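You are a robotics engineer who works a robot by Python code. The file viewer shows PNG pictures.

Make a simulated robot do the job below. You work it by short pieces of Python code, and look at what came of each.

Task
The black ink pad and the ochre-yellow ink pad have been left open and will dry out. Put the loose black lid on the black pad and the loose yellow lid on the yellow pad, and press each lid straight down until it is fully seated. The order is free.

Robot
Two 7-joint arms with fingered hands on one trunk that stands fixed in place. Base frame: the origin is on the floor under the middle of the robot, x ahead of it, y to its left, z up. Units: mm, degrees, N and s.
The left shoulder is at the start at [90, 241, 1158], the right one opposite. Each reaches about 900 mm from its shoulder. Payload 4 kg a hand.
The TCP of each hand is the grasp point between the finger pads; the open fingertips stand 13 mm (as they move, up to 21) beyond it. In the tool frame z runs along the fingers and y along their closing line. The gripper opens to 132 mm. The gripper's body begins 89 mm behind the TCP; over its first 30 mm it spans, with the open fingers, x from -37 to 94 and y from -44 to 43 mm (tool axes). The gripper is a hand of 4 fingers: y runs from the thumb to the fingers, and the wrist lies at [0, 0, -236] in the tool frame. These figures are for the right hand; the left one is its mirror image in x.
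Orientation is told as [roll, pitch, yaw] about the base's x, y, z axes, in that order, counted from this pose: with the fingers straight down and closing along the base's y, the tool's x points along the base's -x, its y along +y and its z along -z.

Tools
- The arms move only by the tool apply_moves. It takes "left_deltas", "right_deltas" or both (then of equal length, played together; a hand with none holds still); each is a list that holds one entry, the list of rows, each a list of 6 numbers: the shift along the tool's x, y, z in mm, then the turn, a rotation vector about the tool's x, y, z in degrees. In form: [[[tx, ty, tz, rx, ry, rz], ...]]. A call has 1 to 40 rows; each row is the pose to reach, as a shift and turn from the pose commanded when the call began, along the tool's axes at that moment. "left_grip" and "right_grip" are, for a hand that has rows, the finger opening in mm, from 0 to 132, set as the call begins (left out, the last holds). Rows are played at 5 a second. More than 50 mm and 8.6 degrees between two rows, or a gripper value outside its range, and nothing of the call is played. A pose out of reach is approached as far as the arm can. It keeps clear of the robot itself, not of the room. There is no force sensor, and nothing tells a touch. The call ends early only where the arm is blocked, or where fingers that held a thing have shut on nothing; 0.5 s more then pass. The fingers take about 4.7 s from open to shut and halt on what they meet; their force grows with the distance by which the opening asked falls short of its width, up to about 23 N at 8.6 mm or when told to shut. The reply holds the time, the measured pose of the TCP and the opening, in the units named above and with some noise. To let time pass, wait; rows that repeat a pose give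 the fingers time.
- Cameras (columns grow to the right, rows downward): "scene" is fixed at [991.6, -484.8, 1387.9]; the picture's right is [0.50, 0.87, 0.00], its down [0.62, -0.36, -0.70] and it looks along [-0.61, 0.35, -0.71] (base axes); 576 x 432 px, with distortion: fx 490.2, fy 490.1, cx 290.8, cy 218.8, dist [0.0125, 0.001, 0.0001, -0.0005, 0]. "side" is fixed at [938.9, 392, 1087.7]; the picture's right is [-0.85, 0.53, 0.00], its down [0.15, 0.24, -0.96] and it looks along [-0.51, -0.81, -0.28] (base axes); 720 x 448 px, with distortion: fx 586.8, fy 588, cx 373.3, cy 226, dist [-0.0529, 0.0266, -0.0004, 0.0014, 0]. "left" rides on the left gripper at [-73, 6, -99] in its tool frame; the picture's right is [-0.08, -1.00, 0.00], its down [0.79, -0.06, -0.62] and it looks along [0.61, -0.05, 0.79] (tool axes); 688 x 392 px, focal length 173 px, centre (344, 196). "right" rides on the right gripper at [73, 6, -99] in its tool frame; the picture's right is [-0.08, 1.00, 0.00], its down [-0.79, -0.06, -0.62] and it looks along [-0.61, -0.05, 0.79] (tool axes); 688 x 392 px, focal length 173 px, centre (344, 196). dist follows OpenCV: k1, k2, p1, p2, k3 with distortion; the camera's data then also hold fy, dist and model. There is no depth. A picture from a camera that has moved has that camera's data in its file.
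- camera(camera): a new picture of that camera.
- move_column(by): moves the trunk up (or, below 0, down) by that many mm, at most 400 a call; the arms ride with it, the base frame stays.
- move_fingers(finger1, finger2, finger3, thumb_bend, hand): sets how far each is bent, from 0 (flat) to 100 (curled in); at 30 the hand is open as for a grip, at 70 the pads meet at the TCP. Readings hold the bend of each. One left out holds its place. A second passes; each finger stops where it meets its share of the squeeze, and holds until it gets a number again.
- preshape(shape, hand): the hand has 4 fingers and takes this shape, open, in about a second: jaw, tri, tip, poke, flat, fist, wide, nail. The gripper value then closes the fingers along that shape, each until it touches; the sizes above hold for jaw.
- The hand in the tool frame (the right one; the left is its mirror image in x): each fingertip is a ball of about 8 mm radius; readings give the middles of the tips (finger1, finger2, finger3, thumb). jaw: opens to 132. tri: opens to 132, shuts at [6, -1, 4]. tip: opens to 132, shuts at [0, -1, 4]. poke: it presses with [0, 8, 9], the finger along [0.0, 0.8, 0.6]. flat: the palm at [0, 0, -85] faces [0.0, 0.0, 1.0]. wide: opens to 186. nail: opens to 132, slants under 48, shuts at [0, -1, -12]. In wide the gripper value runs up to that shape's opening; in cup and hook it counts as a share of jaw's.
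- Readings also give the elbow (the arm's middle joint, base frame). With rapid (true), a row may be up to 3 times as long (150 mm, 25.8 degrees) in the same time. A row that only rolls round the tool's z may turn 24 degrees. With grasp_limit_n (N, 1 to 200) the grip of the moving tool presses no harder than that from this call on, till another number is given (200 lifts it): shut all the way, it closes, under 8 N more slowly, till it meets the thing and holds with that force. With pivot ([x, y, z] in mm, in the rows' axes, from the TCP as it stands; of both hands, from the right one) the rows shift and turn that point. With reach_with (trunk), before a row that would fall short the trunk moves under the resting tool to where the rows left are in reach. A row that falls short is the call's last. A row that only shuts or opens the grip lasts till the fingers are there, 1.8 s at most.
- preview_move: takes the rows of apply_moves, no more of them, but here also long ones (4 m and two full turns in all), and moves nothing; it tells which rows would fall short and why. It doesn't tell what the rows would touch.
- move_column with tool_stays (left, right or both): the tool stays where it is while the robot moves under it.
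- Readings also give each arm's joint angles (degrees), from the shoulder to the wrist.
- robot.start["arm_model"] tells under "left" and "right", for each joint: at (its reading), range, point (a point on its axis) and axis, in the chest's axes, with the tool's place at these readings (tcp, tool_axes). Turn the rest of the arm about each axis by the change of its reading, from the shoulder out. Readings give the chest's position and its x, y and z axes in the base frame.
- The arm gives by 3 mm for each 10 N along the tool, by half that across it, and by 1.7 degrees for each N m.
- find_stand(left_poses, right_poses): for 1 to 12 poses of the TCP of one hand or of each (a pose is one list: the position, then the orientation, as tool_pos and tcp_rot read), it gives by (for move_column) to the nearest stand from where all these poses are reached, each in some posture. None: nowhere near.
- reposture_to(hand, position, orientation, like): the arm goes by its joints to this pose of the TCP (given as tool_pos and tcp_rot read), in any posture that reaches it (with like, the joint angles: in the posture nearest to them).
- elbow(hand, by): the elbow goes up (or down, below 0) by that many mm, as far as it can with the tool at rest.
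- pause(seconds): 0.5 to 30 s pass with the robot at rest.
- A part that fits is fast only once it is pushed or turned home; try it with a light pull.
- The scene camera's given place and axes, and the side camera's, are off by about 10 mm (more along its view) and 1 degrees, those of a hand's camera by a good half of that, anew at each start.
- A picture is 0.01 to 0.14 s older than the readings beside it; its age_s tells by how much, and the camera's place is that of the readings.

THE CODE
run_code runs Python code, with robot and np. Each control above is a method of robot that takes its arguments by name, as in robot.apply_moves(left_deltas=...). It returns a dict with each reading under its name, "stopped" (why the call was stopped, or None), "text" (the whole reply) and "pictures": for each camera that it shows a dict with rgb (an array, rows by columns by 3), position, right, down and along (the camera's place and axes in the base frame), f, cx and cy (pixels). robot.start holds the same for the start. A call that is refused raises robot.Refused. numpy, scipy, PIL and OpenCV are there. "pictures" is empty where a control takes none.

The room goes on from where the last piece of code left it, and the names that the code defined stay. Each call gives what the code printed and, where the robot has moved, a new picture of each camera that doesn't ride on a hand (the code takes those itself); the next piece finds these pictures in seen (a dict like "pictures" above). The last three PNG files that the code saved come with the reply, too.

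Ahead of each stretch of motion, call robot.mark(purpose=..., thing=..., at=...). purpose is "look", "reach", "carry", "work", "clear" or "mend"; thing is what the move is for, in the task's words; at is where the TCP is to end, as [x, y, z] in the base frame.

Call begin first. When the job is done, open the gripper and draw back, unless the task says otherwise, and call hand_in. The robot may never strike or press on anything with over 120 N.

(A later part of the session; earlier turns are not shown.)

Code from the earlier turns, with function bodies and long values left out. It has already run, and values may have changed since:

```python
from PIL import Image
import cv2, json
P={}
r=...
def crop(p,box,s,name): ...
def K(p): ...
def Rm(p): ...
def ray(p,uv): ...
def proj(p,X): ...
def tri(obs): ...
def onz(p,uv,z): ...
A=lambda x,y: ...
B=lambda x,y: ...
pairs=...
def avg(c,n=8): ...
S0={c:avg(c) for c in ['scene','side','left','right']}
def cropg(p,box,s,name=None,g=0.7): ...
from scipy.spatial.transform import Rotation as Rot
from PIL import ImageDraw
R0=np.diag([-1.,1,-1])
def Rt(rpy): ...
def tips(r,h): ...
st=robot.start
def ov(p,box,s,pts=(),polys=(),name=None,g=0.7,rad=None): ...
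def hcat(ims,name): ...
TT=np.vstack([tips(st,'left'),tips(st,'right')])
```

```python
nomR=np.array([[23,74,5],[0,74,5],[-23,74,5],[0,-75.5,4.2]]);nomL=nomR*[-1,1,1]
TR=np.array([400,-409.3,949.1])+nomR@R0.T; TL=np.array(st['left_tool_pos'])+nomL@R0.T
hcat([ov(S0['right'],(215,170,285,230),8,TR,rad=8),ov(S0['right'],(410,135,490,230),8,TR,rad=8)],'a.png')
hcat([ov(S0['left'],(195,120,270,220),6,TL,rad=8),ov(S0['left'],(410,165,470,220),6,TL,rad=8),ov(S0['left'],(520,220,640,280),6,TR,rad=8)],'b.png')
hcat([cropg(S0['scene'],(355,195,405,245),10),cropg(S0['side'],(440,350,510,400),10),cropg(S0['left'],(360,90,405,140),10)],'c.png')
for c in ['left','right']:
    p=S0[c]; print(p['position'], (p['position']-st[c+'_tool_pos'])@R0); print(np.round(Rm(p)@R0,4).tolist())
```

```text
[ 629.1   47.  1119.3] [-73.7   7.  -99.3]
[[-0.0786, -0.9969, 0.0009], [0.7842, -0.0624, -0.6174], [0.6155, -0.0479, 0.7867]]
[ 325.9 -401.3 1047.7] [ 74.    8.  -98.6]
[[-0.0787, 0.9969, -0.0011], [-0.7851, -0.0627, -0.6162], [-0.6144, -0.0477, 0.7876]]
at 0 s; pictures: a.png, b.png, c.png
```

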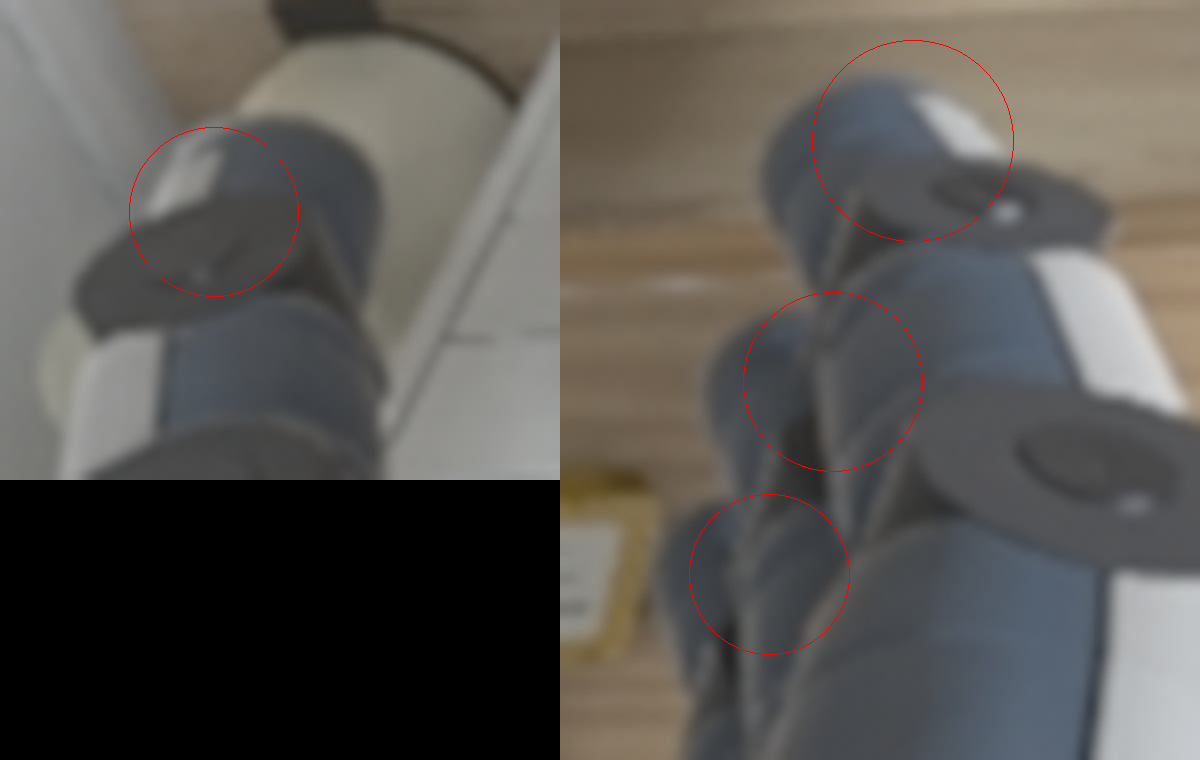

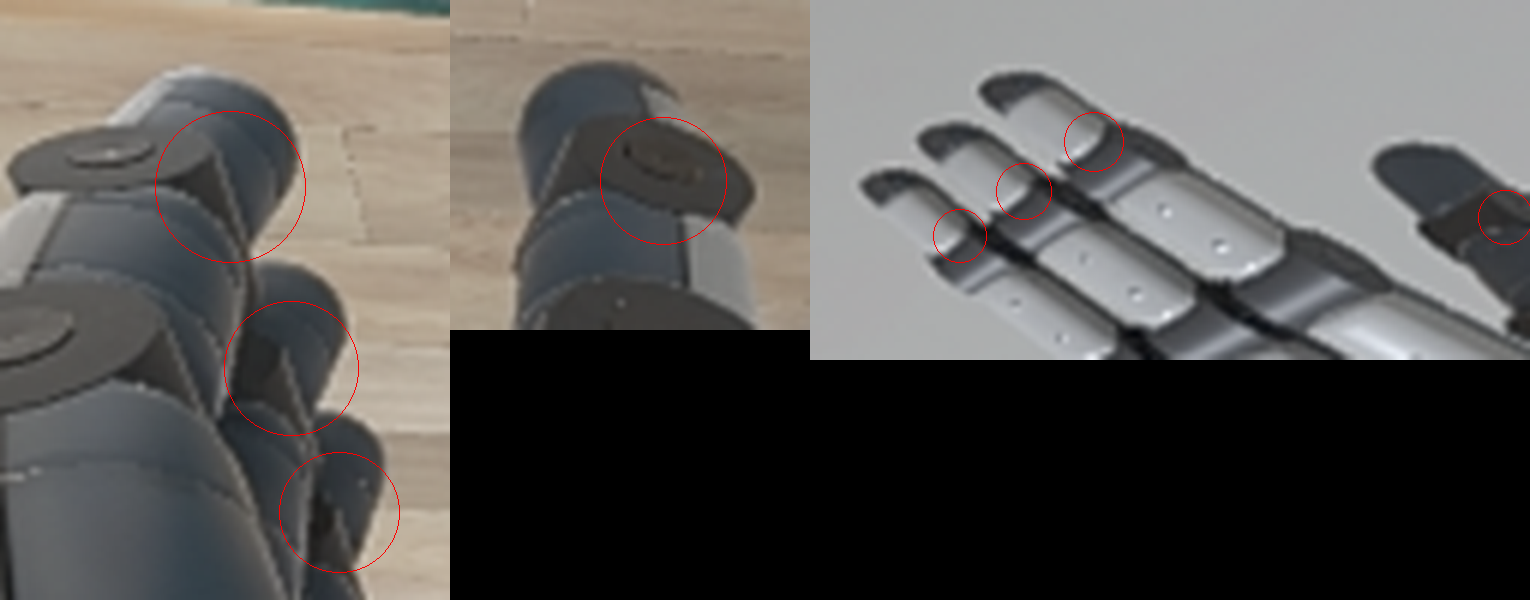

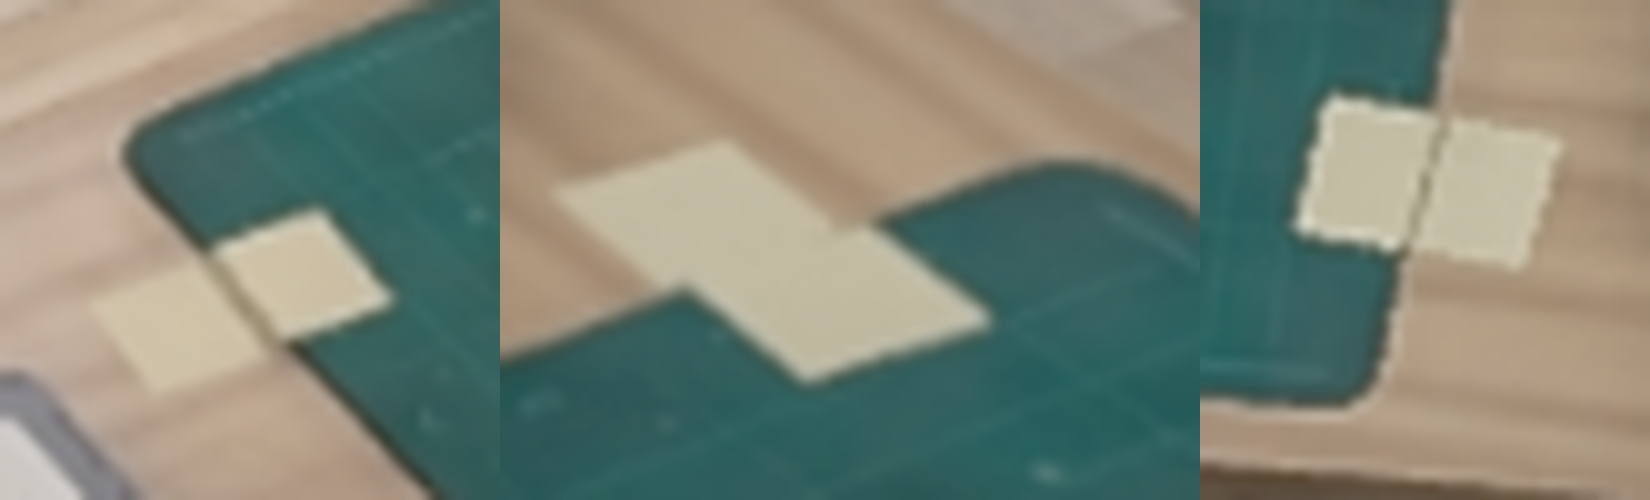

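```python
from scipy.optimize import least_squares
def C(box,s,ox=0): return lambda x,y:np.array([box[0]+(x-ox+.5)/s-.5,box[1]+(y+.5)/s-.5])
# parameters: name -> (value, prior mean, prior sigma)
PAR={}
def addp(n,v,sig):
    v=np.atleast_1d(np.array(v,float)); PAR[n]=[v.copy(),v.copy(),np.ones(len(v))*np.array(sig,float)]
for c in ['scene','side']: addp('c_'+c,np.zeros(6),[8,8,15,1,1,1])
for c in ['left','right']: addp('c_'+c,np.zeros(6),[5,5,9,.7,.7,.7])
addp('zt',745,50); addp('hl',15,5); addp('hp',15,5); addp('lab',21.3,3); addp('felt',26.3,3)
addp('Lb',[574,-123,0],[50,50,20]);addp('Ly',[575,-286,0],[50,50,20]);addp('Pb',[687,-124,0],[50,50,20]);addp('Py',[695,-298,-8],[50,50,20])
V=lambda:{k:v[0] for k,v in PAR.items()}
VIEWS={c+'0':(c,S0[c]) for c in S0}
def cor(c,p,v=None,key=None):
    v=v or V(); e=v['c_'+c].copy()
    if key is not None and 'v_'+key in v: e=e+v['v_'+key]
    q=dict(p);R=Rm(p); q['position']=p['position']+R.T@e[:3]
    q['right'],q['down'],q['along']=Rot.from_rotvec(e[3:],degrees=True).as_matrix()@R
    return q
def view(k,v=None): return cor(*VIEWS[k],v,k)
def loc(pose,xy,z):
    a=np.radians(pose[2]);xy=np.array(xy,float)
    out=np.stack([pose[0]+np.cos(a)*xy[...,0]-np.sin(a)*xy[...,1],pose[1]+np.sin(a)*xy[...,0]+np.cos(a)*xy[...,1],z+0*xy[...,0]],-1);return out
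lab=lambda o,sx,sy:(lambda v:loc(v[o],np.array([sx,sy])*v['lab'][0],v['zt'][0]+v['hl'][0]))
felt=lambda o,sx,sy:(lambda v:loc(v[o],np.array([sx,sy])*v['felt'][0],v['zt'][0]+v['hp'][0]))
fix=lambda X:(lambda v:np.array(X))
def tp(n,xy=None,dz=0):
    if n not in PAR: addp(n,[*xy,dz],[80,80,.3 if dz==0 else 1.5])
    return lambda v:v[n]+[0,0,v['zt'][0]]
OBS=[]
def ob(k,f,uv,s=.5): OBS.append((k,f,np.array(uv,float),s))
order=[(-1,-1),(-1,1),(1,1),(1,-1)];nm=['-x-y','-x+y','+x+y','+x-y']
for o,n,f in [('Lb','blk label',lab),('Ly','yel label',lab),('Pb','blk pad',felt),('Py','yel pad',felt)]:
    for s,m in zip(order,nm):
        a,b=pairs[n+' '+m]; ob('scene0',f(o,*s),a,.7); ob('side0',f(o,*s),b,.7)
c=C((390,0),6)
for s,uv in zip(order,[(274,655),(139,645),(186,483),(330,492)]): ob('left0',lab('Lb',*s),c(*uv),.7)
for s,uv in zip(order,[(739,695),(620,685),(704,533),(834,544)]): ob('left0',lab('Ly',*s),c(*uv),.7)
ob('left0',felt('Pb',-1,1),c(272,190),1);ob('left0',felt('Pb',-1,-1),c(460,208),1)
ob('left0',felt('Py',-1,1),c(912,195),1);ob('left0',felt('Py',-1,-1),c(1058,254),1)
cr=C((350,150),7)
for s,uv in zip(order,[(336,354),(474,351),(454,455),(320,459)]): ob('right0',lab('Ly',*s),cr(*uv),.7)
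c1,c2,c3=C((355,195),10),C((440,350),10,500),C((360,90),10,1200)
for n,a,b,l,rr,dz in [('t1',(87,304),(728,138),(1524,268),(1131,229),0),('t2',(157,397),(549,190),(1563,138),(1085,299),0),('t3',(318,206),(995,321),(1293,235),(1302,236),2),('t4',(396,299),(808,385),(1328,94),(1250,309),2)]:
    f=tp(n,(540,-50),dz); ob('scene0',f,c1(*a));ob('side0',f,c2(*b));ob('left0',f,c3(*l));ob('right0',f,cr(*rr))
h=C((0,0),2)
f=tp('w1',(745,-280));ob('scene0',f,A(502,858));ob('side0',f,B(41,316));ob('right0',f,cr(318,689))
f=tp('w2',(745,-340));ob('scene0',f,h(554,811));ob('side0',f,h(406,624));ob('right0',f,cr(146,698))
f=tp('y1',(755,-180));ob('scene0',f,A(808,724));ob('side0',f,B(141,489))
f=tp('y2',(755,-240));ob('scene0',f,A(619,849));ob('side0',f,B(32,367));ob('right0',f,cr(380,705))
f=tp('g1',(755,-90));ob('scene0',f,A(1085,548));ob('side0',f,B(360,722))
f=tp('g2',(755,-150));ob('scene0',f,A(900,634));ob('side0',f,B(252,557))
f=tp('tc',(487,-385));ob('scene0',f,h(376,554),1);ob('side0',f,B(727,12),1);ob('right0',f,cr(77,165),1.5);ob('left0',f,h(1043,296),1.5)
# fingertips
c=C((360,100),5)
for X,uv in zip(TR,[(388,241),(330,248),(268,254),(72,188)]): ob('side0',fix(X),c(*uv),1)
for X,uv in zip(TL,[(1223,282),(1318,267),(1415,255),(636,156)]): ob('side0',fix(X),c(*uv),1.5)
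c=C((45,100),5); ob('scene0',fix(TR[3]),c(108,340),1); ob('scene0',fix(TR[2]),c(668,232),1.5)
c=C((390,30),5,750)
for X,uv in zip(TL,[(1297,218),(1241,183),(1184,150),(848,312)]): ob('scene0',fix(X),c(*uv),1.2)
ob('right0',fix(TR[3]),C((215,170),8)(285,212),2)
c=C((410,135),8,560)
for X,uv in zip(TR,[(868,180),(797,400),(745,585)]): ob('right0',fix(X),c(*uv),2)
c=C((195,120),6)
for X,uv in zip(TL,[(217,150),(278,330),(323,472)]): ob('left0',fix(X),c(*uv),2)
ob('left0',fix(TL[3]),C((410,165),6,450)(595,135),2)
c=C((520,220),6,810)
for X,uv in zip(TR,[(893,195),(952,148),(1017,98),(1418,172)]): ob('left0',fix(X),c(*uv),1.5)
EDG=[]  # (view, f(v)->Nx3, uv Nx2, normals Nx2, sigma)
def solve(free=None,show=True):
    names=free or list(PAR); x0=np.concatenate([PAR[n][0] for n in names])
    def un(x):
        v=V();i=0
        for n in names: m=len(PAR[n][0]); v[n]=x[i:i+m]; i+=m
        return v
    def res(x,split=False):
        v=un(x); cams={k:view(k,v) for k in VIEWS}; out={}
        for k in cams:
            o=[q for q in OBS if q[0]==k]
            if o: out[k]=((proj(cams[k],[q[1](v) for q in o])-[q[2] for q in o])/np.array([q[3] for q in o])[:,None]).ravel()
        for i,(k,f,uv,n,s) in enumerate(EDG): out[f'e{i}{k}']=((proj(cams[k],f(v))-uv)*n).sum(1)/s
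        out['prior']=np.concatenate([(v[n]-PAR[n][1])/PAR[n][2] for n in names])
        return out if split else np.concatenate(list(out.values()))
    s=least_squares(res,x0,loss='soft_l1',f_scale=2,x_scale='jac',max_nfev=30)
    v=un(s.x); sd=np.sqrt(np.diag(np.linalg.pinv(s.jac.T@s.jac))); i=0
    for n in names:
        PAR[n][0]=v[n].copy(); m=len(v[n])
        if show and not (len(n)==2 and n[1].isdigit()): print(n,np.round(v[n],2).tolist(),'+-',sd[i:i+m])
        i+=m
    if show: print({k:round(float(np.sqrt(np.mean(r**2))),2) for k,r in res(s.x,True).items()})
solve()
```

```text
c_scene [3.8, 2.52, 5.24, 0.65, -0.47, 0.79] +- [3.6 3.4 1.7 0.3 0.3 0.1]
c_side [-7.56, -0.69, 8.78, 0.13, -0.03, 0.03] +- [1.8 1.4 1.7 0.1 0.1 0.1]
c_left [3.9, 4.25, -6.5, 0.65, -0.56, -0.31] +- [1.2 1.  1.3 0.2 0.2 0.1]
c_right [-2.55, 0.57, -8.6, -0.51, -0.33, 0.39] +- [0.9 1.1 1.3 0.2 0.2 0.2]
zt [750.49] +- [1.]
hl [11.04] +- [0.4]
hp [11.77] +- [0.4]
lab [21.25] +- [0.2]
felt [25.74] +- [0.2]
Lb [588.56, -120.81, 0.1] +- [0.8 0.7 0.7]
Ly [588.73, -281.49, -0.16] +- [0.8 0.8 0.6]
Pb [698.85, -121.41, 0.61] +- [0.9 0.9 0.6]
Py [706.52, -292.36, -8.29] +- [0.9 1.  0.6]
tc [501.16, -379.6, -0.02] +- [1.5 1.5 0.3]
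{'scene0': 0.51, 'side0': 0.52, 'left0': 0.47, 'right0': 0.53, 'prior': 0.4}
at 0 s; pictures: none, as the robot has not moved
```

```python
from scipy.ndimage import map_coordinates, gaussian_filter1d
def rsq(h,r,n=5):
    out=[]
    for (sx,sy),a0 in zip([(1,1),(-1,1),(-1,-1),(1,-1)],[0,90,180,270]):
        for a in np.radians(np.linspace(a0,a0+90,n)): out.append([sx*(h-r)+r*np.cos(a),sy*(h-r)+r*np.sin(a)])
    return np.array(out)
addp('lid',31,3);addp('fl',32,3);addp('hf',3,2)
def lidpolys(pose,z0,v): return [loc(pose,rsq(v['lab'][0],1.5),z0+v['hl'][0]),loc(pose,rsq(v['lid'][0],5),z0+v['hl'][0]),loc(pose,rsq(v['lid'][0],5),z0)]
def padpolys(pose,v): z=v['zt'][0];return [loc(pose,rsq(v['felt'][0],.5),z+v['hp'][0]),loc(pose,rsq(v['fl'][0],5),z+v['hf'][0]),loc(pose,rsq(v['fl'][0],5),z)]
def allpolys():
    v=V();z=v['zt'][0];return lidpolys(v['Lb'],z,v)+lidpolys(v['Ly'],z,v)+padpolys(v['Pb'],v)+padpolys(v['Py'],v)
SIDES={'+x':(1,0),'-x':(-1,0),'+y':(0,1),'-y':(0,-1)}
def edge(o,size,zs,side,t0=-.75,t1=.75,n=12):
    d=np.array(SIDES[side],float);t=np.array([abs(d[1]),abs(d[0])]);u=d+np.linspace(t0,t1,n)[:,None]*t
    return lambda v:loc(v[o],u*v[size][0],sum(v[z][0] for z in zs))
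def meas(k,f,w=1.6,sig=.5,add=True):
    cam=view(k);uv=proj(cam,f(V()));t=np.gradient(uv,axis=0);t/=np.linalg.norm(t,axis=1)[:,None];n=np.stack([-t[:,1],t[:,0]],1)
    ss=np.arange(-w-1,w+1.01,.1);img=cam['img'];prof=0
    for dt in [-.7,0,.7]:
        q=uv[:,None]+ss[None,:,None]*n[:,None]+dt*t[:,None]
        prof=prof+np.stack([map_coordinates(img[...,c],[q[...,1],q[...,0]],order=3,mode='nearest') for c in range(3)],-1)/3
    g=np.linalg.norm(gaussian_filter1d(prof,4,axis=1,order=1),axis=-1); g[:,np.abs(ss)>w]=0
    j=g.argmax(1);off=ss[j];ok=(np.abs(off)<w-.15)&(g.max(1)>.25)&(uv[:,0]>2)&(uv[:,1]>2)&(uv[:,0]<img.shape[1]-3)&(uv[:,1]<img.shape[0]-3)
    if ok.sum()>=4 and add: EDG.append((k,lambda v:f(v)[ok],(uv+off[:,None]*n)[ok],n[ok],sig))
    return off,ok
def edges0():
    for k in ['scene0','side0','left0','right0']:
        for o in ['Lb','Ly']:
            if k=='right0' and o=='Lb': continue
            for s in SIDES: meas(k,edge(o,'lab',['zt','hl'],s))
    for o in ['Lb','Ly']:
        for s in ['+x','+y']: meas('side0',edge(o,'lid',['zt'],s))
        for s in ['-x','-y']: meas('side0',edge(o,'lid',['zt','hl'],s),sig=1)
        for s in ['+x','-y']: meas('scene0',edge(o,'lid',['zt'],s))
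        for s in ['-x','+y']: meas('scene0',edge(o,'lid',['zt','hl'],s),sig=1)
    for o in ['Pb','Py']:
        for s in ['+x','+y']: meas('side0',edge(o,'fl',['zt'],s))
        for s in ['-x','-y','+y']: meas('side0',edge(o,'felt',['zt','hp'],s),w=1.2)
        for s in ['+x','-y']: meas('scene0',edge(o,'fl',['zt'],s))
        meas('left0',edge(o,'fl',['zt'],'+y'));meas('left0',edge(o,'fl',['zt'],'-x'))
for it in range(2):
    EDG.clear();edges0();solve(show=it==1)
ov(view('side0'),(215,280,450,410),6,polys=allpolys(),name='a.png')
ov(view('scene0'),(235,225,430,390),6,polys=allpolys(),name='b.png')
ov(view('left0'),(390,0,620,135),6,polys=allpolys(),name='c.png')
```

```text
c_scene [0.37, 5.15, 6.52, 0.48, -0.72, 0.79] +- [2.7 2.6 1.4 0.2 0.2 0.1]
c_side [-8.29, 0.27, 7.71, 0.05, -0.09, 0.04] +- [1.4 1.  1.4 0.1 0.1 0.1]
c_left [4.61, 4.2, -7.12, 0.69, -0.46, -0.33] +- [0.9 0.9 1.1 0.2 0.1 0.1]
c_right [-2.42, 1.09, -8.6, -0.67, -0.26, 0.41] +- [0.9 1.  1.2 0.2 0.2 0.2]
zt [749.12] +- [0.7]
hl [12.16] +- [0.2]
hp [13.16] +- [0.2]
lab [21.38] +- [0.1]
felt [25.75] +- [0.1]
Lb [588.56, -121.27, 0.04] +- [0.6 0.5 0.3]
Ly [588.44, -281.67, -0.16] +- [0.6 0.6 0.3]
Pb [698.67, -121.59, 0.18] +- [0.7 0.6 0.3]
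Py [706.81, -292.75, -8.74] +- [0.7 0.8 0.3]
tc [500.58, -379.88, 0.04] +- [1.4 1.5 0.3]
lid [30.99] +- [0.2]
fl [32.94] +- [0.1]
hf [3.0] +- [2.]
{'scene0': 0.63, 'side0': 0.73, 'left0': 0.52, 'right0': 0.5, 'e0scene0': 0.24, 'e1scene0': 0.14, 'e2scene0': 0.24, 'e3scene0': 0.16, 'e4scene0': 0.34, 'e5scene0': 0.17, 'e6scene0': 0.32, 'e7scene0': 0.2, 'e8side0': 0.26, 'e9side0': 0.45, 'e10side0': 0.39, 'e11side0': 0.23, 'e12side0': 0.21, 'e13side0': 0.15, 'e14side0': 0.3, 'e15side0': 0.42, 'e16left0': 0.28, 'e17left0': 0.32, 'e18left0': 0.34, 'e19left0': 0.19, 'e20left0': 0.39, 'e21left0': 0.4, 'e22left0': 0.15, 'e23left0': 0.18, 'e24right0': 0.17, 'e25right0': 0.2, 'e26right0': 0.23, 'e27right0': 0.2, 'e28side0': 0.13, 'e29side0': 0.26, 'e30side0': 0.19, 'e31side0': 0.18, 'e32scene0': 0.52, 'e33scene0': 0.2, 'e34scene0': 0.28, 'e35scene0': 0.5, 'e36side0': 1.45, 'e37side0': 1.36, 'e38side0': 0.57, 'e39side0': 0.24, 'e40scene0': 0.37, 'e41scene0': 0.9, 'e42scene0': 0.22, 'e43scene0': 0.17, 'e44side0': 0.17, 'e45side0': 0.23, 'e46side0': 0.13, 'e47side0': 0.13, 'e48side0': 0.24, 'e49scene0': 0.24, 'e50scene0': 0.2, 'e51left0': 0.14, 'e52left0': 0.24, 'e53side0': 1.13, 'e54side0': 0.66, 'e55side0': 0.28, 'e56side0': 0.52, 'e57side0': 0.43, 'e58scene0': 1.54, 'e59scene0': 0.93, 'e60left0': 0.15, 'e61left0': 0.99, 'prior': 0.46}
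at 0 s; pictures: a.png, b.png, c.png
```

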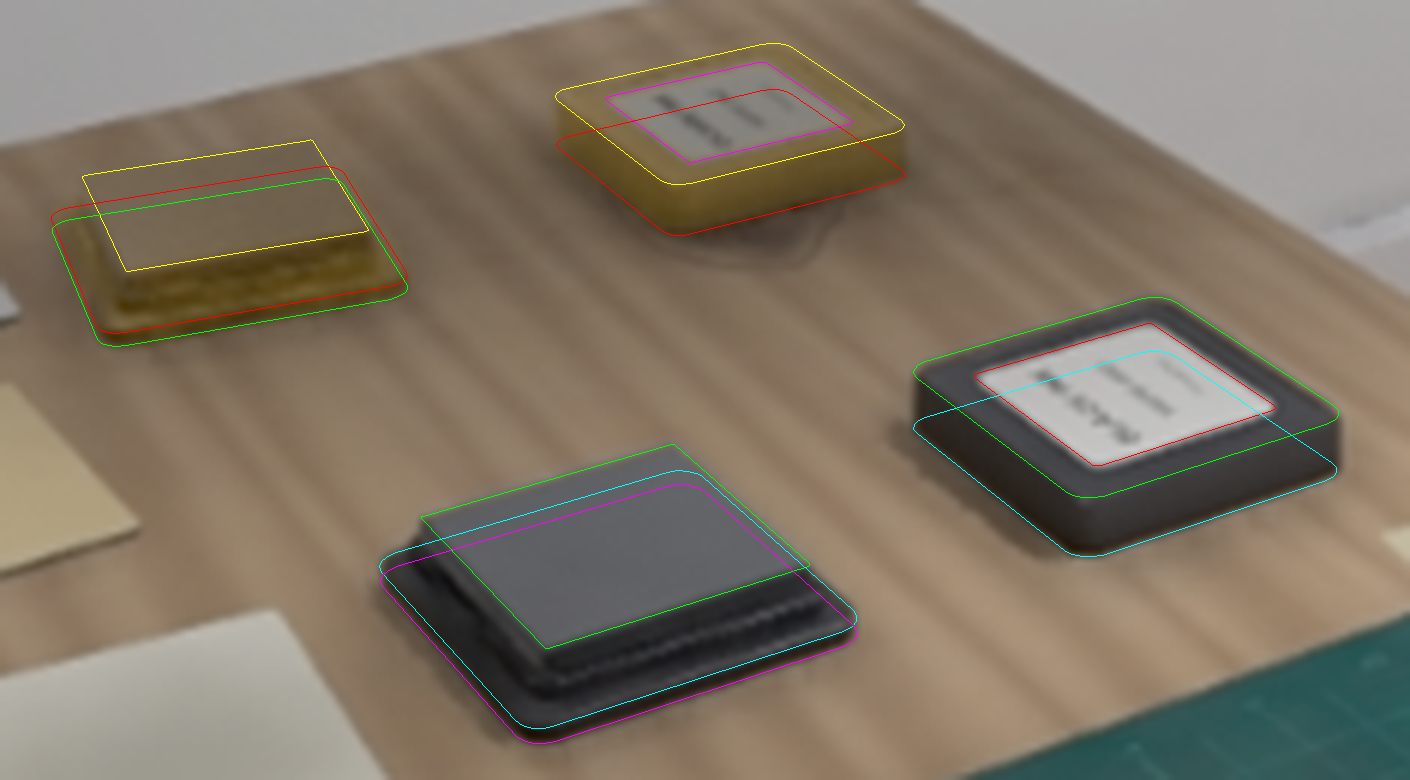

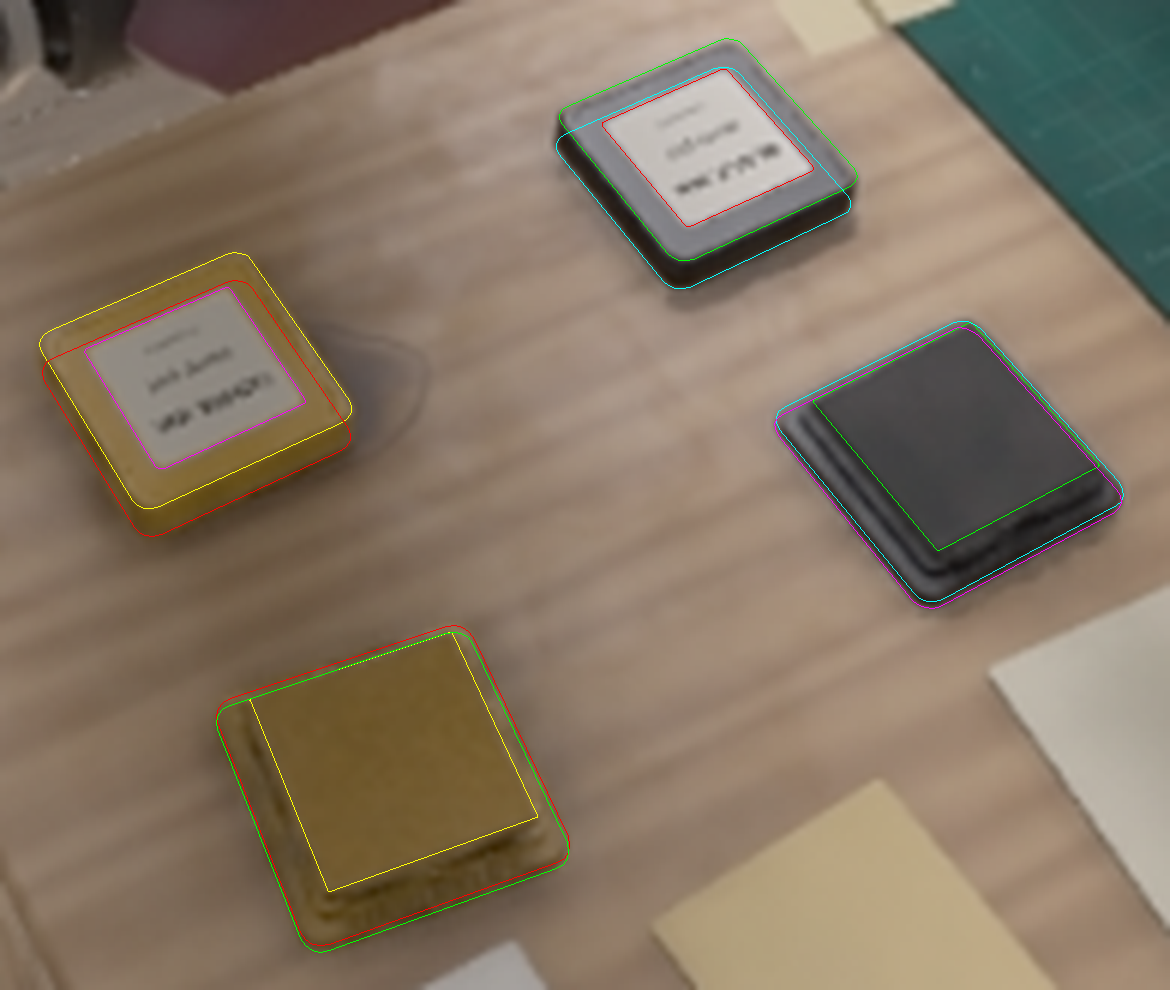

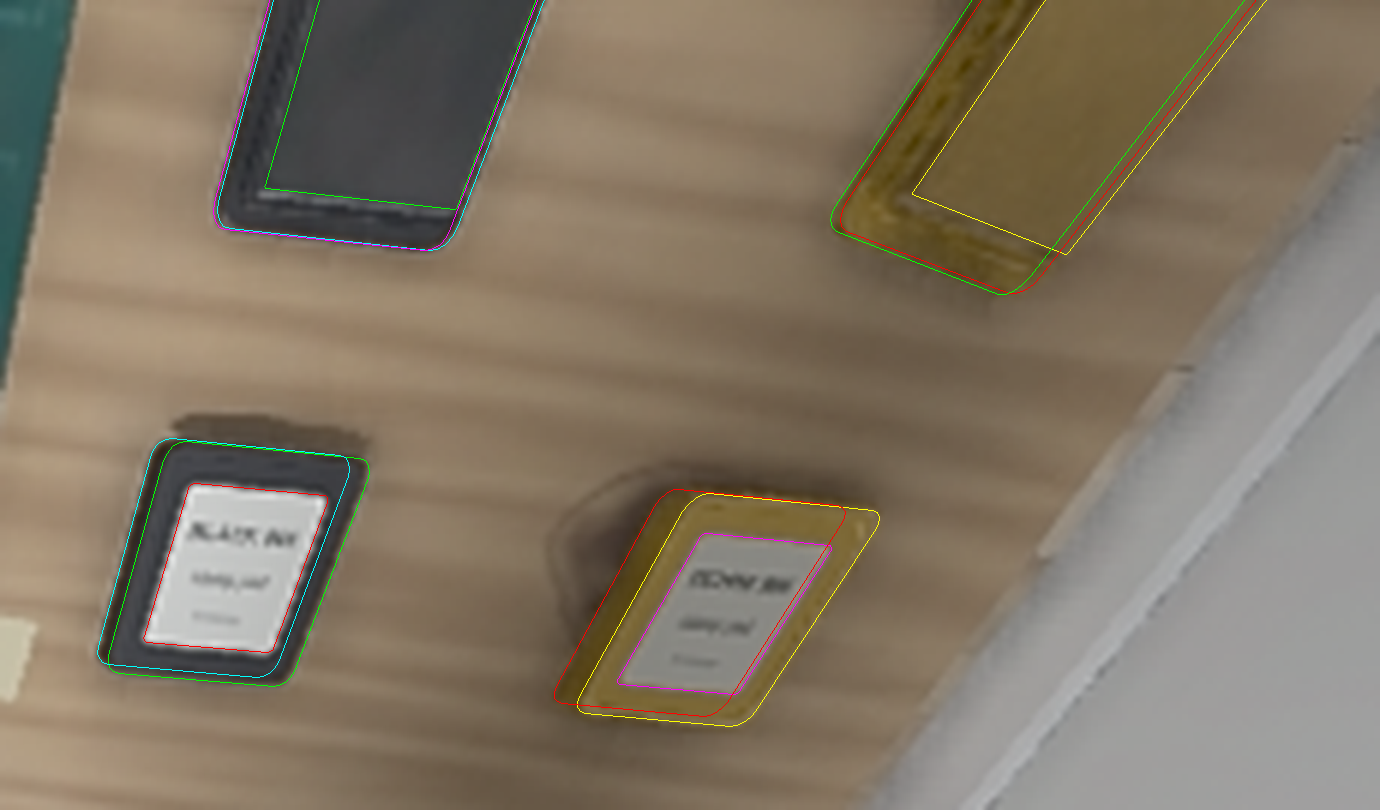

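```python
CMD={h:[np.array(st[h+'_tool_pos'],float),np.zeros(3)] for h in ['left','right']}
def rows(h,poses):
    p0,r0=CMD[h];R=Rt(r0)
    return [[*map(float,R.T@(np.array(p)-p0)),*map(float,Rot.from_matrix(R.T@Rt(r)).as_rotvec(degrees=True))] for p,r in poses]
v=V()
for h,L,Pd in [('right','Ly','Py'),('left','Lb','Pb'),('right','Lb','Pb')]:
    l,p=v[L],v[Pd]
    ps=[([l[0],l[1],810],[0,0,l[2]]),([l[0],l[1],765],[0,0,l[2]]),([l[0],l[1],800],[0,0,l[2]]),([p[0],p[1],800],[0,0,p[2]]),([p[0],p[1],760],[0,0,p[2]]),([p[0],p[1],880],[0,0,p[2]])]
    print(h,L,robot.preview_move(**{h+'_deltas':[rows(h,ps)]})['text'])
```

```text
right Ly every row is in reach
right fingertips at the last pose, as now bent (base frame): [[695.0, -216.0, 874.0], [718.0, -219.0, 874.0], [741.0, -223.0, 874.0], [695.0, -367.0, 875.0]]
left Lb left hand would fall short: row 4, 5, 6 (row 4: the arm would meet the robot's body; short by 101.0 mm and 0.0 degrees; no clear posture reaches the last pose from here; it does with the tool turned by [0.0, -30.0, 0.0] degrees about the base axes; with reach_with the robot looks for a place from which the rows are in reach)
left fingertips at the last pose, as now bent (base frame): [[721.0, -47.0, 874.0], [698.0, -47.0, 874.0], [675.0, -47.0, 874.0], [698.0, -197.0, 875.0]]
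right Lb every row is in reach
right fingertips at the last pose, as now bent (base frame): [[676.0, -47.0, 874.0], [699.0, -47.0, 874.0], [722.0, -47.0, 874.0], [699.0, -196.0, 875.0]]
at 0 s; pictures: scene, side
```

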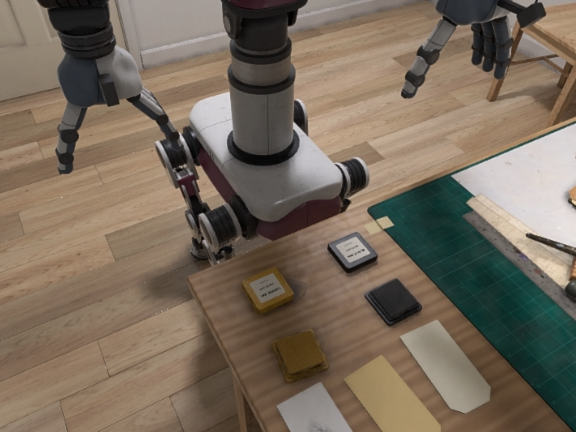

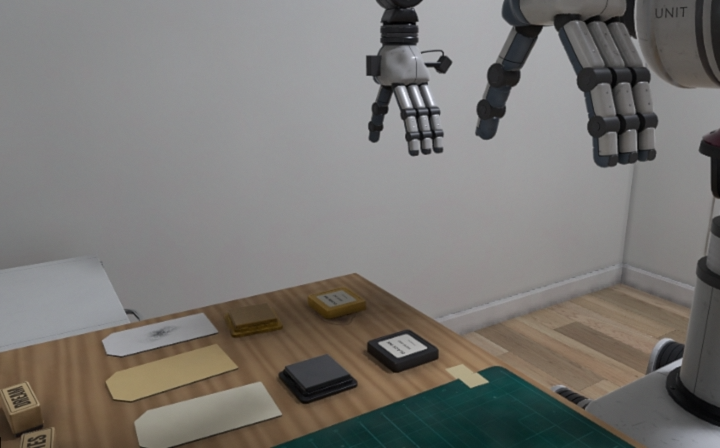

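```python
def ease(n): 
    t=np.arange(1,n+1)/n; return .5-.5*np.cos(np.pi*t)
def bez(ctrl,rot,n,h='right'):
    from math import comb
    c=np.array([CMD[h][0]]+list(ctrl),float);m=len(c)-1;r0=CMD[h][1]
    return [(sum(comb(m,i)*s**i*(1-s)**(m-i)*c[i] for i in range(m+1)),r0+(np.array(rot)-r0)*s) for s in ease(n)]
LOG=[]
def go(poses,grip=None,h='right',**kw):
    a={h+'_deltas':[rows(h,poses)]}
    if grip is not None:a[h+'_grip']=grip
    r=robot.apply_moves(**a,**kw);CMD[h]=[np.array(poses[-1][0],float),np.array(poses[-1][1],float)];LOG.append(r)
    print('t',r['t'],'stopped',r['stopped'],'cmd',*CMD[h],'| pos',r[h+'_tool_pos'],r[h+'_tcp_rot'],'w',r[h+'_width'],'\n tips',r[h+'_fingertips'],'bend',r[h+'_bend'])
    return r
l=V()['Ly']
robot.mark(purpose='reach',thing='yellow lid',at=[float(l[0]),float(l[1]),769.])
r=go(bez([[l[0]-15,l[1]-10,900],[l[0],l[1],800]],[0,0,0],11),grip=78)
print(r['text'])
def snap(tag,r,cams=('scene','side','right'),n=6):
    for c in cams:
        VIEWS[c+tag]=(c,avg(c,n))
        if c=='right': addp('v_'+c+tag,np.zeros(6),[.4,.4,.4,.1,.1,.1])
    RD[tag]=r
RD={}
snap('1',r)
T1=tips(r,'right')
ov(view('right1'),(190,80,520,330),4,T1,allpolys(),'a.png',rad=8)
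ov(view('side1'),(215,230,400,345),7,T1,allpolys(),'b.png',rad=8)
ov(view('scene1'),(200,210,350,390),6,T1,allpolys(),'c.png',rad=8)
```

```text
t 2.6 stopped None cmd [ 588.4 -281.7  800. ] [0. 0. 0.] | pos [588.2, -280.0, 798.1] [0.0, 0.1, 0.0] w 77.4 
 tips [[23.7, 47.3, 5.4], [-0.4, 46.2, 4.7], [-23.3, 46.7, 4.9], [-0.6, -49.1, 3.7]] bend [46.0, 46.0, 46.0, 47.0]
t: 2.6
left_tool_pos: [555.5, 40.1, 1020.0]
left_tcp_rot: [0.0, 0.0, 0.0]
left_width: 131.5
left_shape: jaw
left_bend: [30.0, 30.0, 30.0, 30.0]
left_fingertips: [[-23.1, 74.6, 5.2], [-0.3, 72.9, 4.9], [23.7, 73.8, 4.8], [0.5, -75.8, 4.4]]
left_joint angles: [154.4, -14.3, 18.5, 88.4, 0.9, -54.6, 112.6]
left_elbow: [300.8, 144.1, 1415.1]
right_tool_pos: [588.2, -280.0, 798.1]
right_tcp_rot: [0.0, 0.1, 0.0]
right_width: 77.4
right_shape: jaw
right_bend: [46.0, 46.0, 46.0, 47.0]
right_fingertips: [[23.7, 47.3, 5.4], [-0.4, 46.2, 4.7], [-23.3, 46.7, 4.9], [-0.6, -49.1, 3.7]]
right_joint angles: [127.3, 5.4, -0.5, 88.4, -4.4, -30.1, -91.2]
right_elbow: [405.8, -276.4, 1293.1]
right joints allow a turn about the tool's z of: [150.0, -120.0]
trunk travel left (down, up): [-172.0, 179.0]
chest position: [70.8, -0.7, 1160.2]
chest axes: [[0.9881, 0.0, -0.154], [0.0, 1.0, -0.0001], [0.154, 0.0001, 0.9881]]
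at 3 s; pictures: scene, side, a.png, b.png, c.png
```

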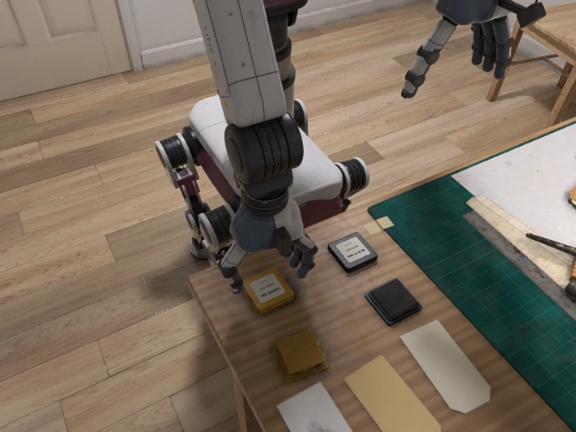

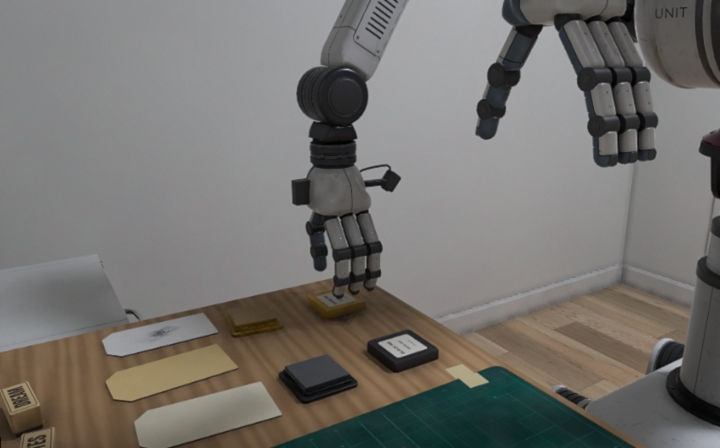

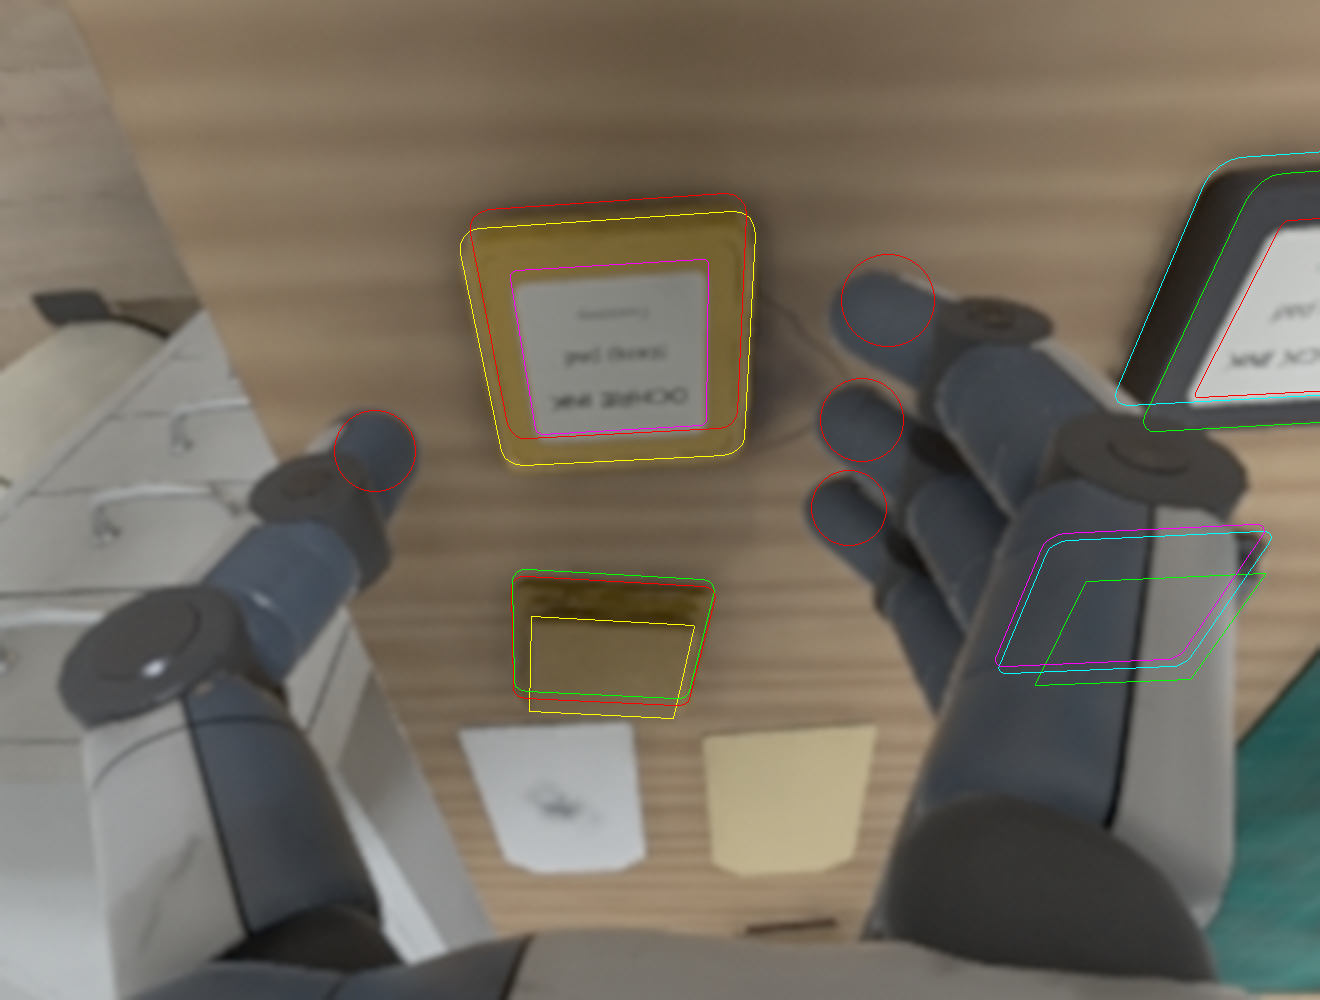

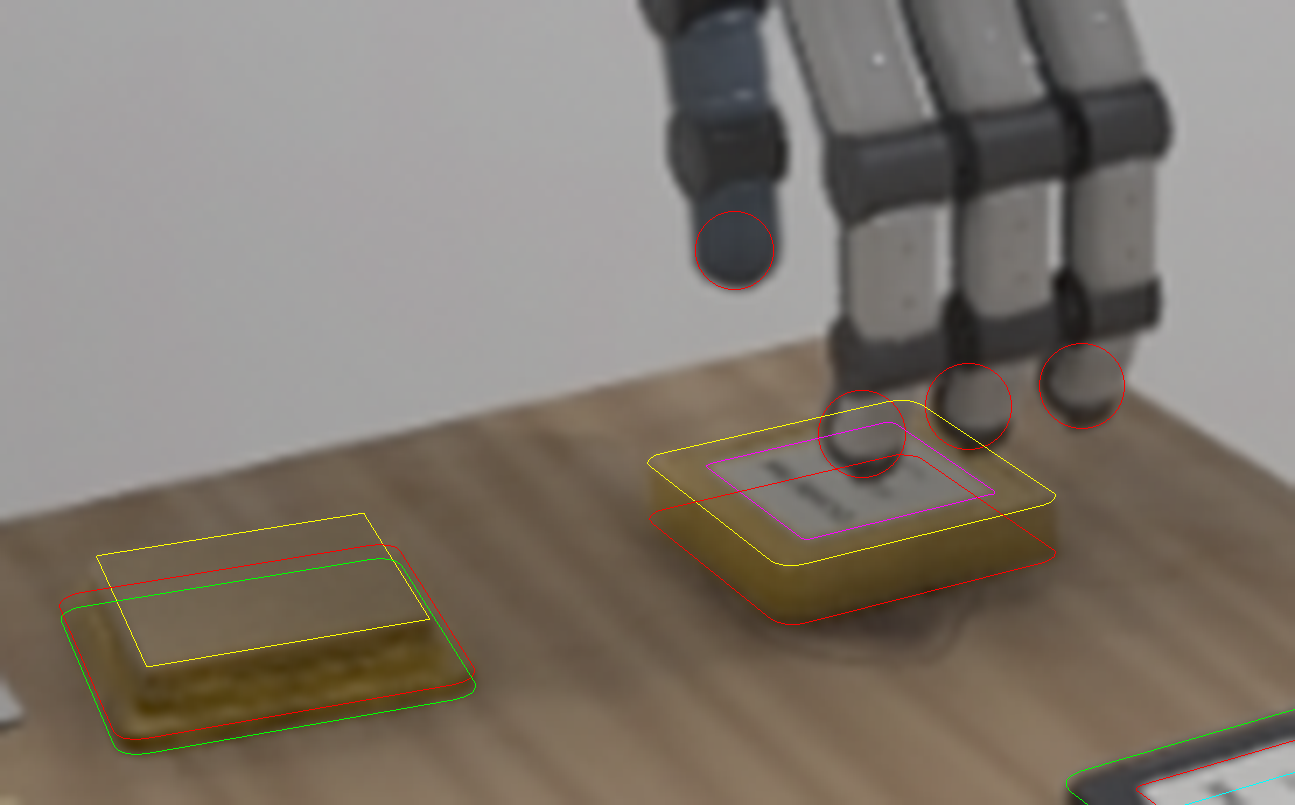

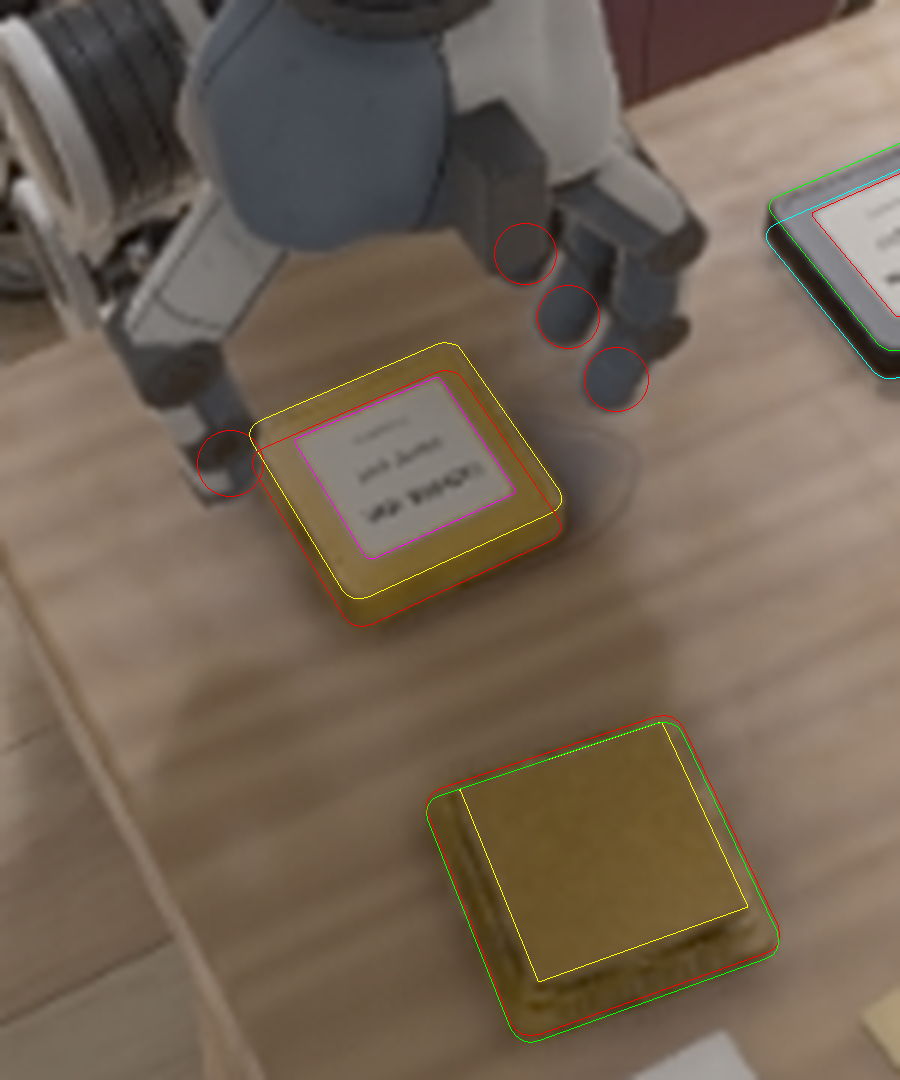

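```python
p=VIEWS['right1'][1];print(p['position'],(p['position']-r['right_tool_pos'])@Rt(r['right_tcp_rot']))
print([robot.camera(camera='right')['pictures']['right']['position'] for _ in range(3)])
c=C((190,80),4)
for s,uv in zip(order,[(514,283),(707,271),(706,430),(537,439)]): ob('right1',lab('Ly',*s),c(*uv),1)
for n,uv in [('w1',(632,724)),('w2',(459,731)),('y1',(877,725)),('y2',(703,737))]: ob('right1',tp(n),c(*uv))
N1=np.array(r['right_tool_pos'])+np.array([[23,46.8,5],[0,46.8,5],[-23,46.8,5],[0,-48.8,4]])@Rt(r['right_tcp_rot']).T
for X,uv in zip(N1,[(877,315),(856,427),(841,514),(378,451)]): ob('right1',fix(X),c(*uv),1)
c=C((215,230),7)
for X,uv in zip(N1,[(1081,385),(972,408),(863,433),(735,252)]): ob('side1',fix(X),c(*uv),.6)
c=C((200,210),6)
for X,uv in zip(N1[1:],[(564,317),(611,380),(228,470)]): ob('scene1',fix(X),c(*uv),.6)
solve(show=False)
def edges1():
    for s in SIDES: meas('right1',edge('Ly','lab',['zt','hl'],s),w=2.5,sig=.7)
    for s in ['-x','+x','-y','+y']: meas('right1',edge('Lb','lab',['zt','hl'],s),w=3,sig=1)
    meas('right1',edge('Lb','lid',['zt'],'-y'),w=3,sig=1);meas('right1',edge('Lb','lid',['zt'],'-x'),w=3,sig=1)
    for s in ['+x','+y','-y']: meas('right1',edge('Ly','lid',['zt','hl'],s),w=2,sig=1.5)
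    meas('right1',edge('Py','felt',['zt','hp'],'-x'),sig=1)
    for s in ['-x','+y']: meas('scene0',edge('Py','felt',['zt','hp'],s),w=1.2,sig=1)
EDG.clear();edges0();edges1();solve()
ov(view('right1'),(250,100,600,300),4,N1,allpolys(),'a.png',rad=8)
```

```text
[ 516.3 -273.5  897.3] [ 72.1   6.5 -99.1]
[array([ 516.3, -273.5,  897.3]), array([ 516.3, -273.5,  897.3]), array([ 516.3, -273.5,  897.3])]
c_scene [1.45, 3.74, 6.66, 0.58, -0.68, 0.81] +- [2.3 2.3 1.  0.2 0.2 0.1]
c_side [-7.97, -0.03, 7.61, 0.07, -0.07, 0.03] +- [1.2 0.8 1.  0.1 0.1 0.1]
c_left [4.35, 4.19, -7.1, 0.67, -0.48, -0.3] +- [0.9 0.8 1.  0.1 0.1 0.1]
c_right [-1.62, 0.82, -10.56, -0.65, -0.13, 0.28] +- [0.6 0.6 0.6 0.1 0.1 0.1]
zt [749.52] +- [0.4]
hl [11.94] +- [0.2]
hp [13.07] +- [0.2]
lab [21.37] +- [0.1]
felt [25.75] +- [0.1]
Lb [588.78, -120.86, 0.02] +- [0.3 0.3 0.3]
Ly [588.74, -281.12, -0.15] +- [0.3 0.3 0.3]
Pb [698.87, -121.09, 0.21] +- [0.4 0.4 0.3]
Py [707.06, -292.12, -8.85] +- [0.4 0.4 0.3]
tc [500.92, -379.37, 0.03] +- [1.3 1.4 0.3]
lid [31.1] +- [0.1]
fl [32.98] +- [0.1]
hf [3.0] +- [2.]
v_right1 [0.04, -0.45, -0.33, -0.27, -0.02, -0.02] +- [0.3 0.4 0.4 0.1 0.1 0.1]
{'scene0': 0.64, 'side0': 0.69, 'left0': 0.51, 'right0': 0.61, 'scene1': 0.94, 'side1': 0.4, 'right1': 0.62, 'e0scene0': 0.22, 'e1scene0': 0.16, 'e2scene0': 0.19, 'e3scene0': 0.17, 'e4scene0': 0.34, 'e5scene0': 0.16, 'e6scene0': 0.33, 'e7scene0': 0.22, 'e8side0': 0.28, 'e9side0': 0.49, 'e10side0': 0.32, 'e11side0': 0.28, 'e12side0': 0.24, 'e13side0': 0.16, 'e14side0': 0.34, 'e15side0': 0.39, 'e16left0': 0.29, 'e17left0': 0.32, 'e18left0': 0.34, 'e19left0': 0.2, 'e20left0': 0.38, 'e21left0': 0.43, 'e22left0': 0.16, 'e23left0': 0.18, 'e24right0': 0.17, 'e25right0': 0.33, 'e26right0': 0.27, 'e27right0': 0.39, 'e28side0': 0.17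, 'e29side0': 0.18, 'e30side0': 0.26, 'e31side0': 0.19, 'e32scene0': 0.52, 'e33scene0': 0.17, 'e34scene0': 0.35, 'e35scene0': 0.54, 'e36side0': 1.52, 'e37side0': 1.39, 'e38side0': 0.6, 'e39side0': 0.26, 'e40scene0': 0.41, 'e41scene0': 1.01, 'e42scene0': 0.2, 'e43scene0': 0.19, 'e44side0': 0.16, 'e45side0': 0.23, 'e46side0': 0.15, 'e47side0': 0.11, 'e48side0': 0.27, 'e49scene0': 0.27, 'e50scene0': 0.25, 'e51left0': 0.14, 'e52left0': 0.24, 'e53side0': 1.17, 'e54side0': 0.71, 'e55side0': 0.31, 'e56side0': 0.59, 'e57side0': 0.43, 'e58scene0': 1.07, 'e59scene0': 0.84, 'e60left0': 0.18, 'e61left0': 0.96, 'e62right1': 0.16, 'e63right1': 0.32, 'e64right1': 0.22, 'e65right1': 0.14, 'e66right1': 0.17, 'e67right1': 0.22, 'e68right1': 0.49, 'e69right1': 0.12, 'e70right1': 0.48, 'e71right1': 0.11, 'e72right1': 0.2, 'e73right1': 0.35, 'e74right1': 0.15, 'e75right1': 0.25, 'e76scene0': 0.43, 'e77scene0': 0.46, 'prior': 0.58}
at 3 s; pictures: a.png
```

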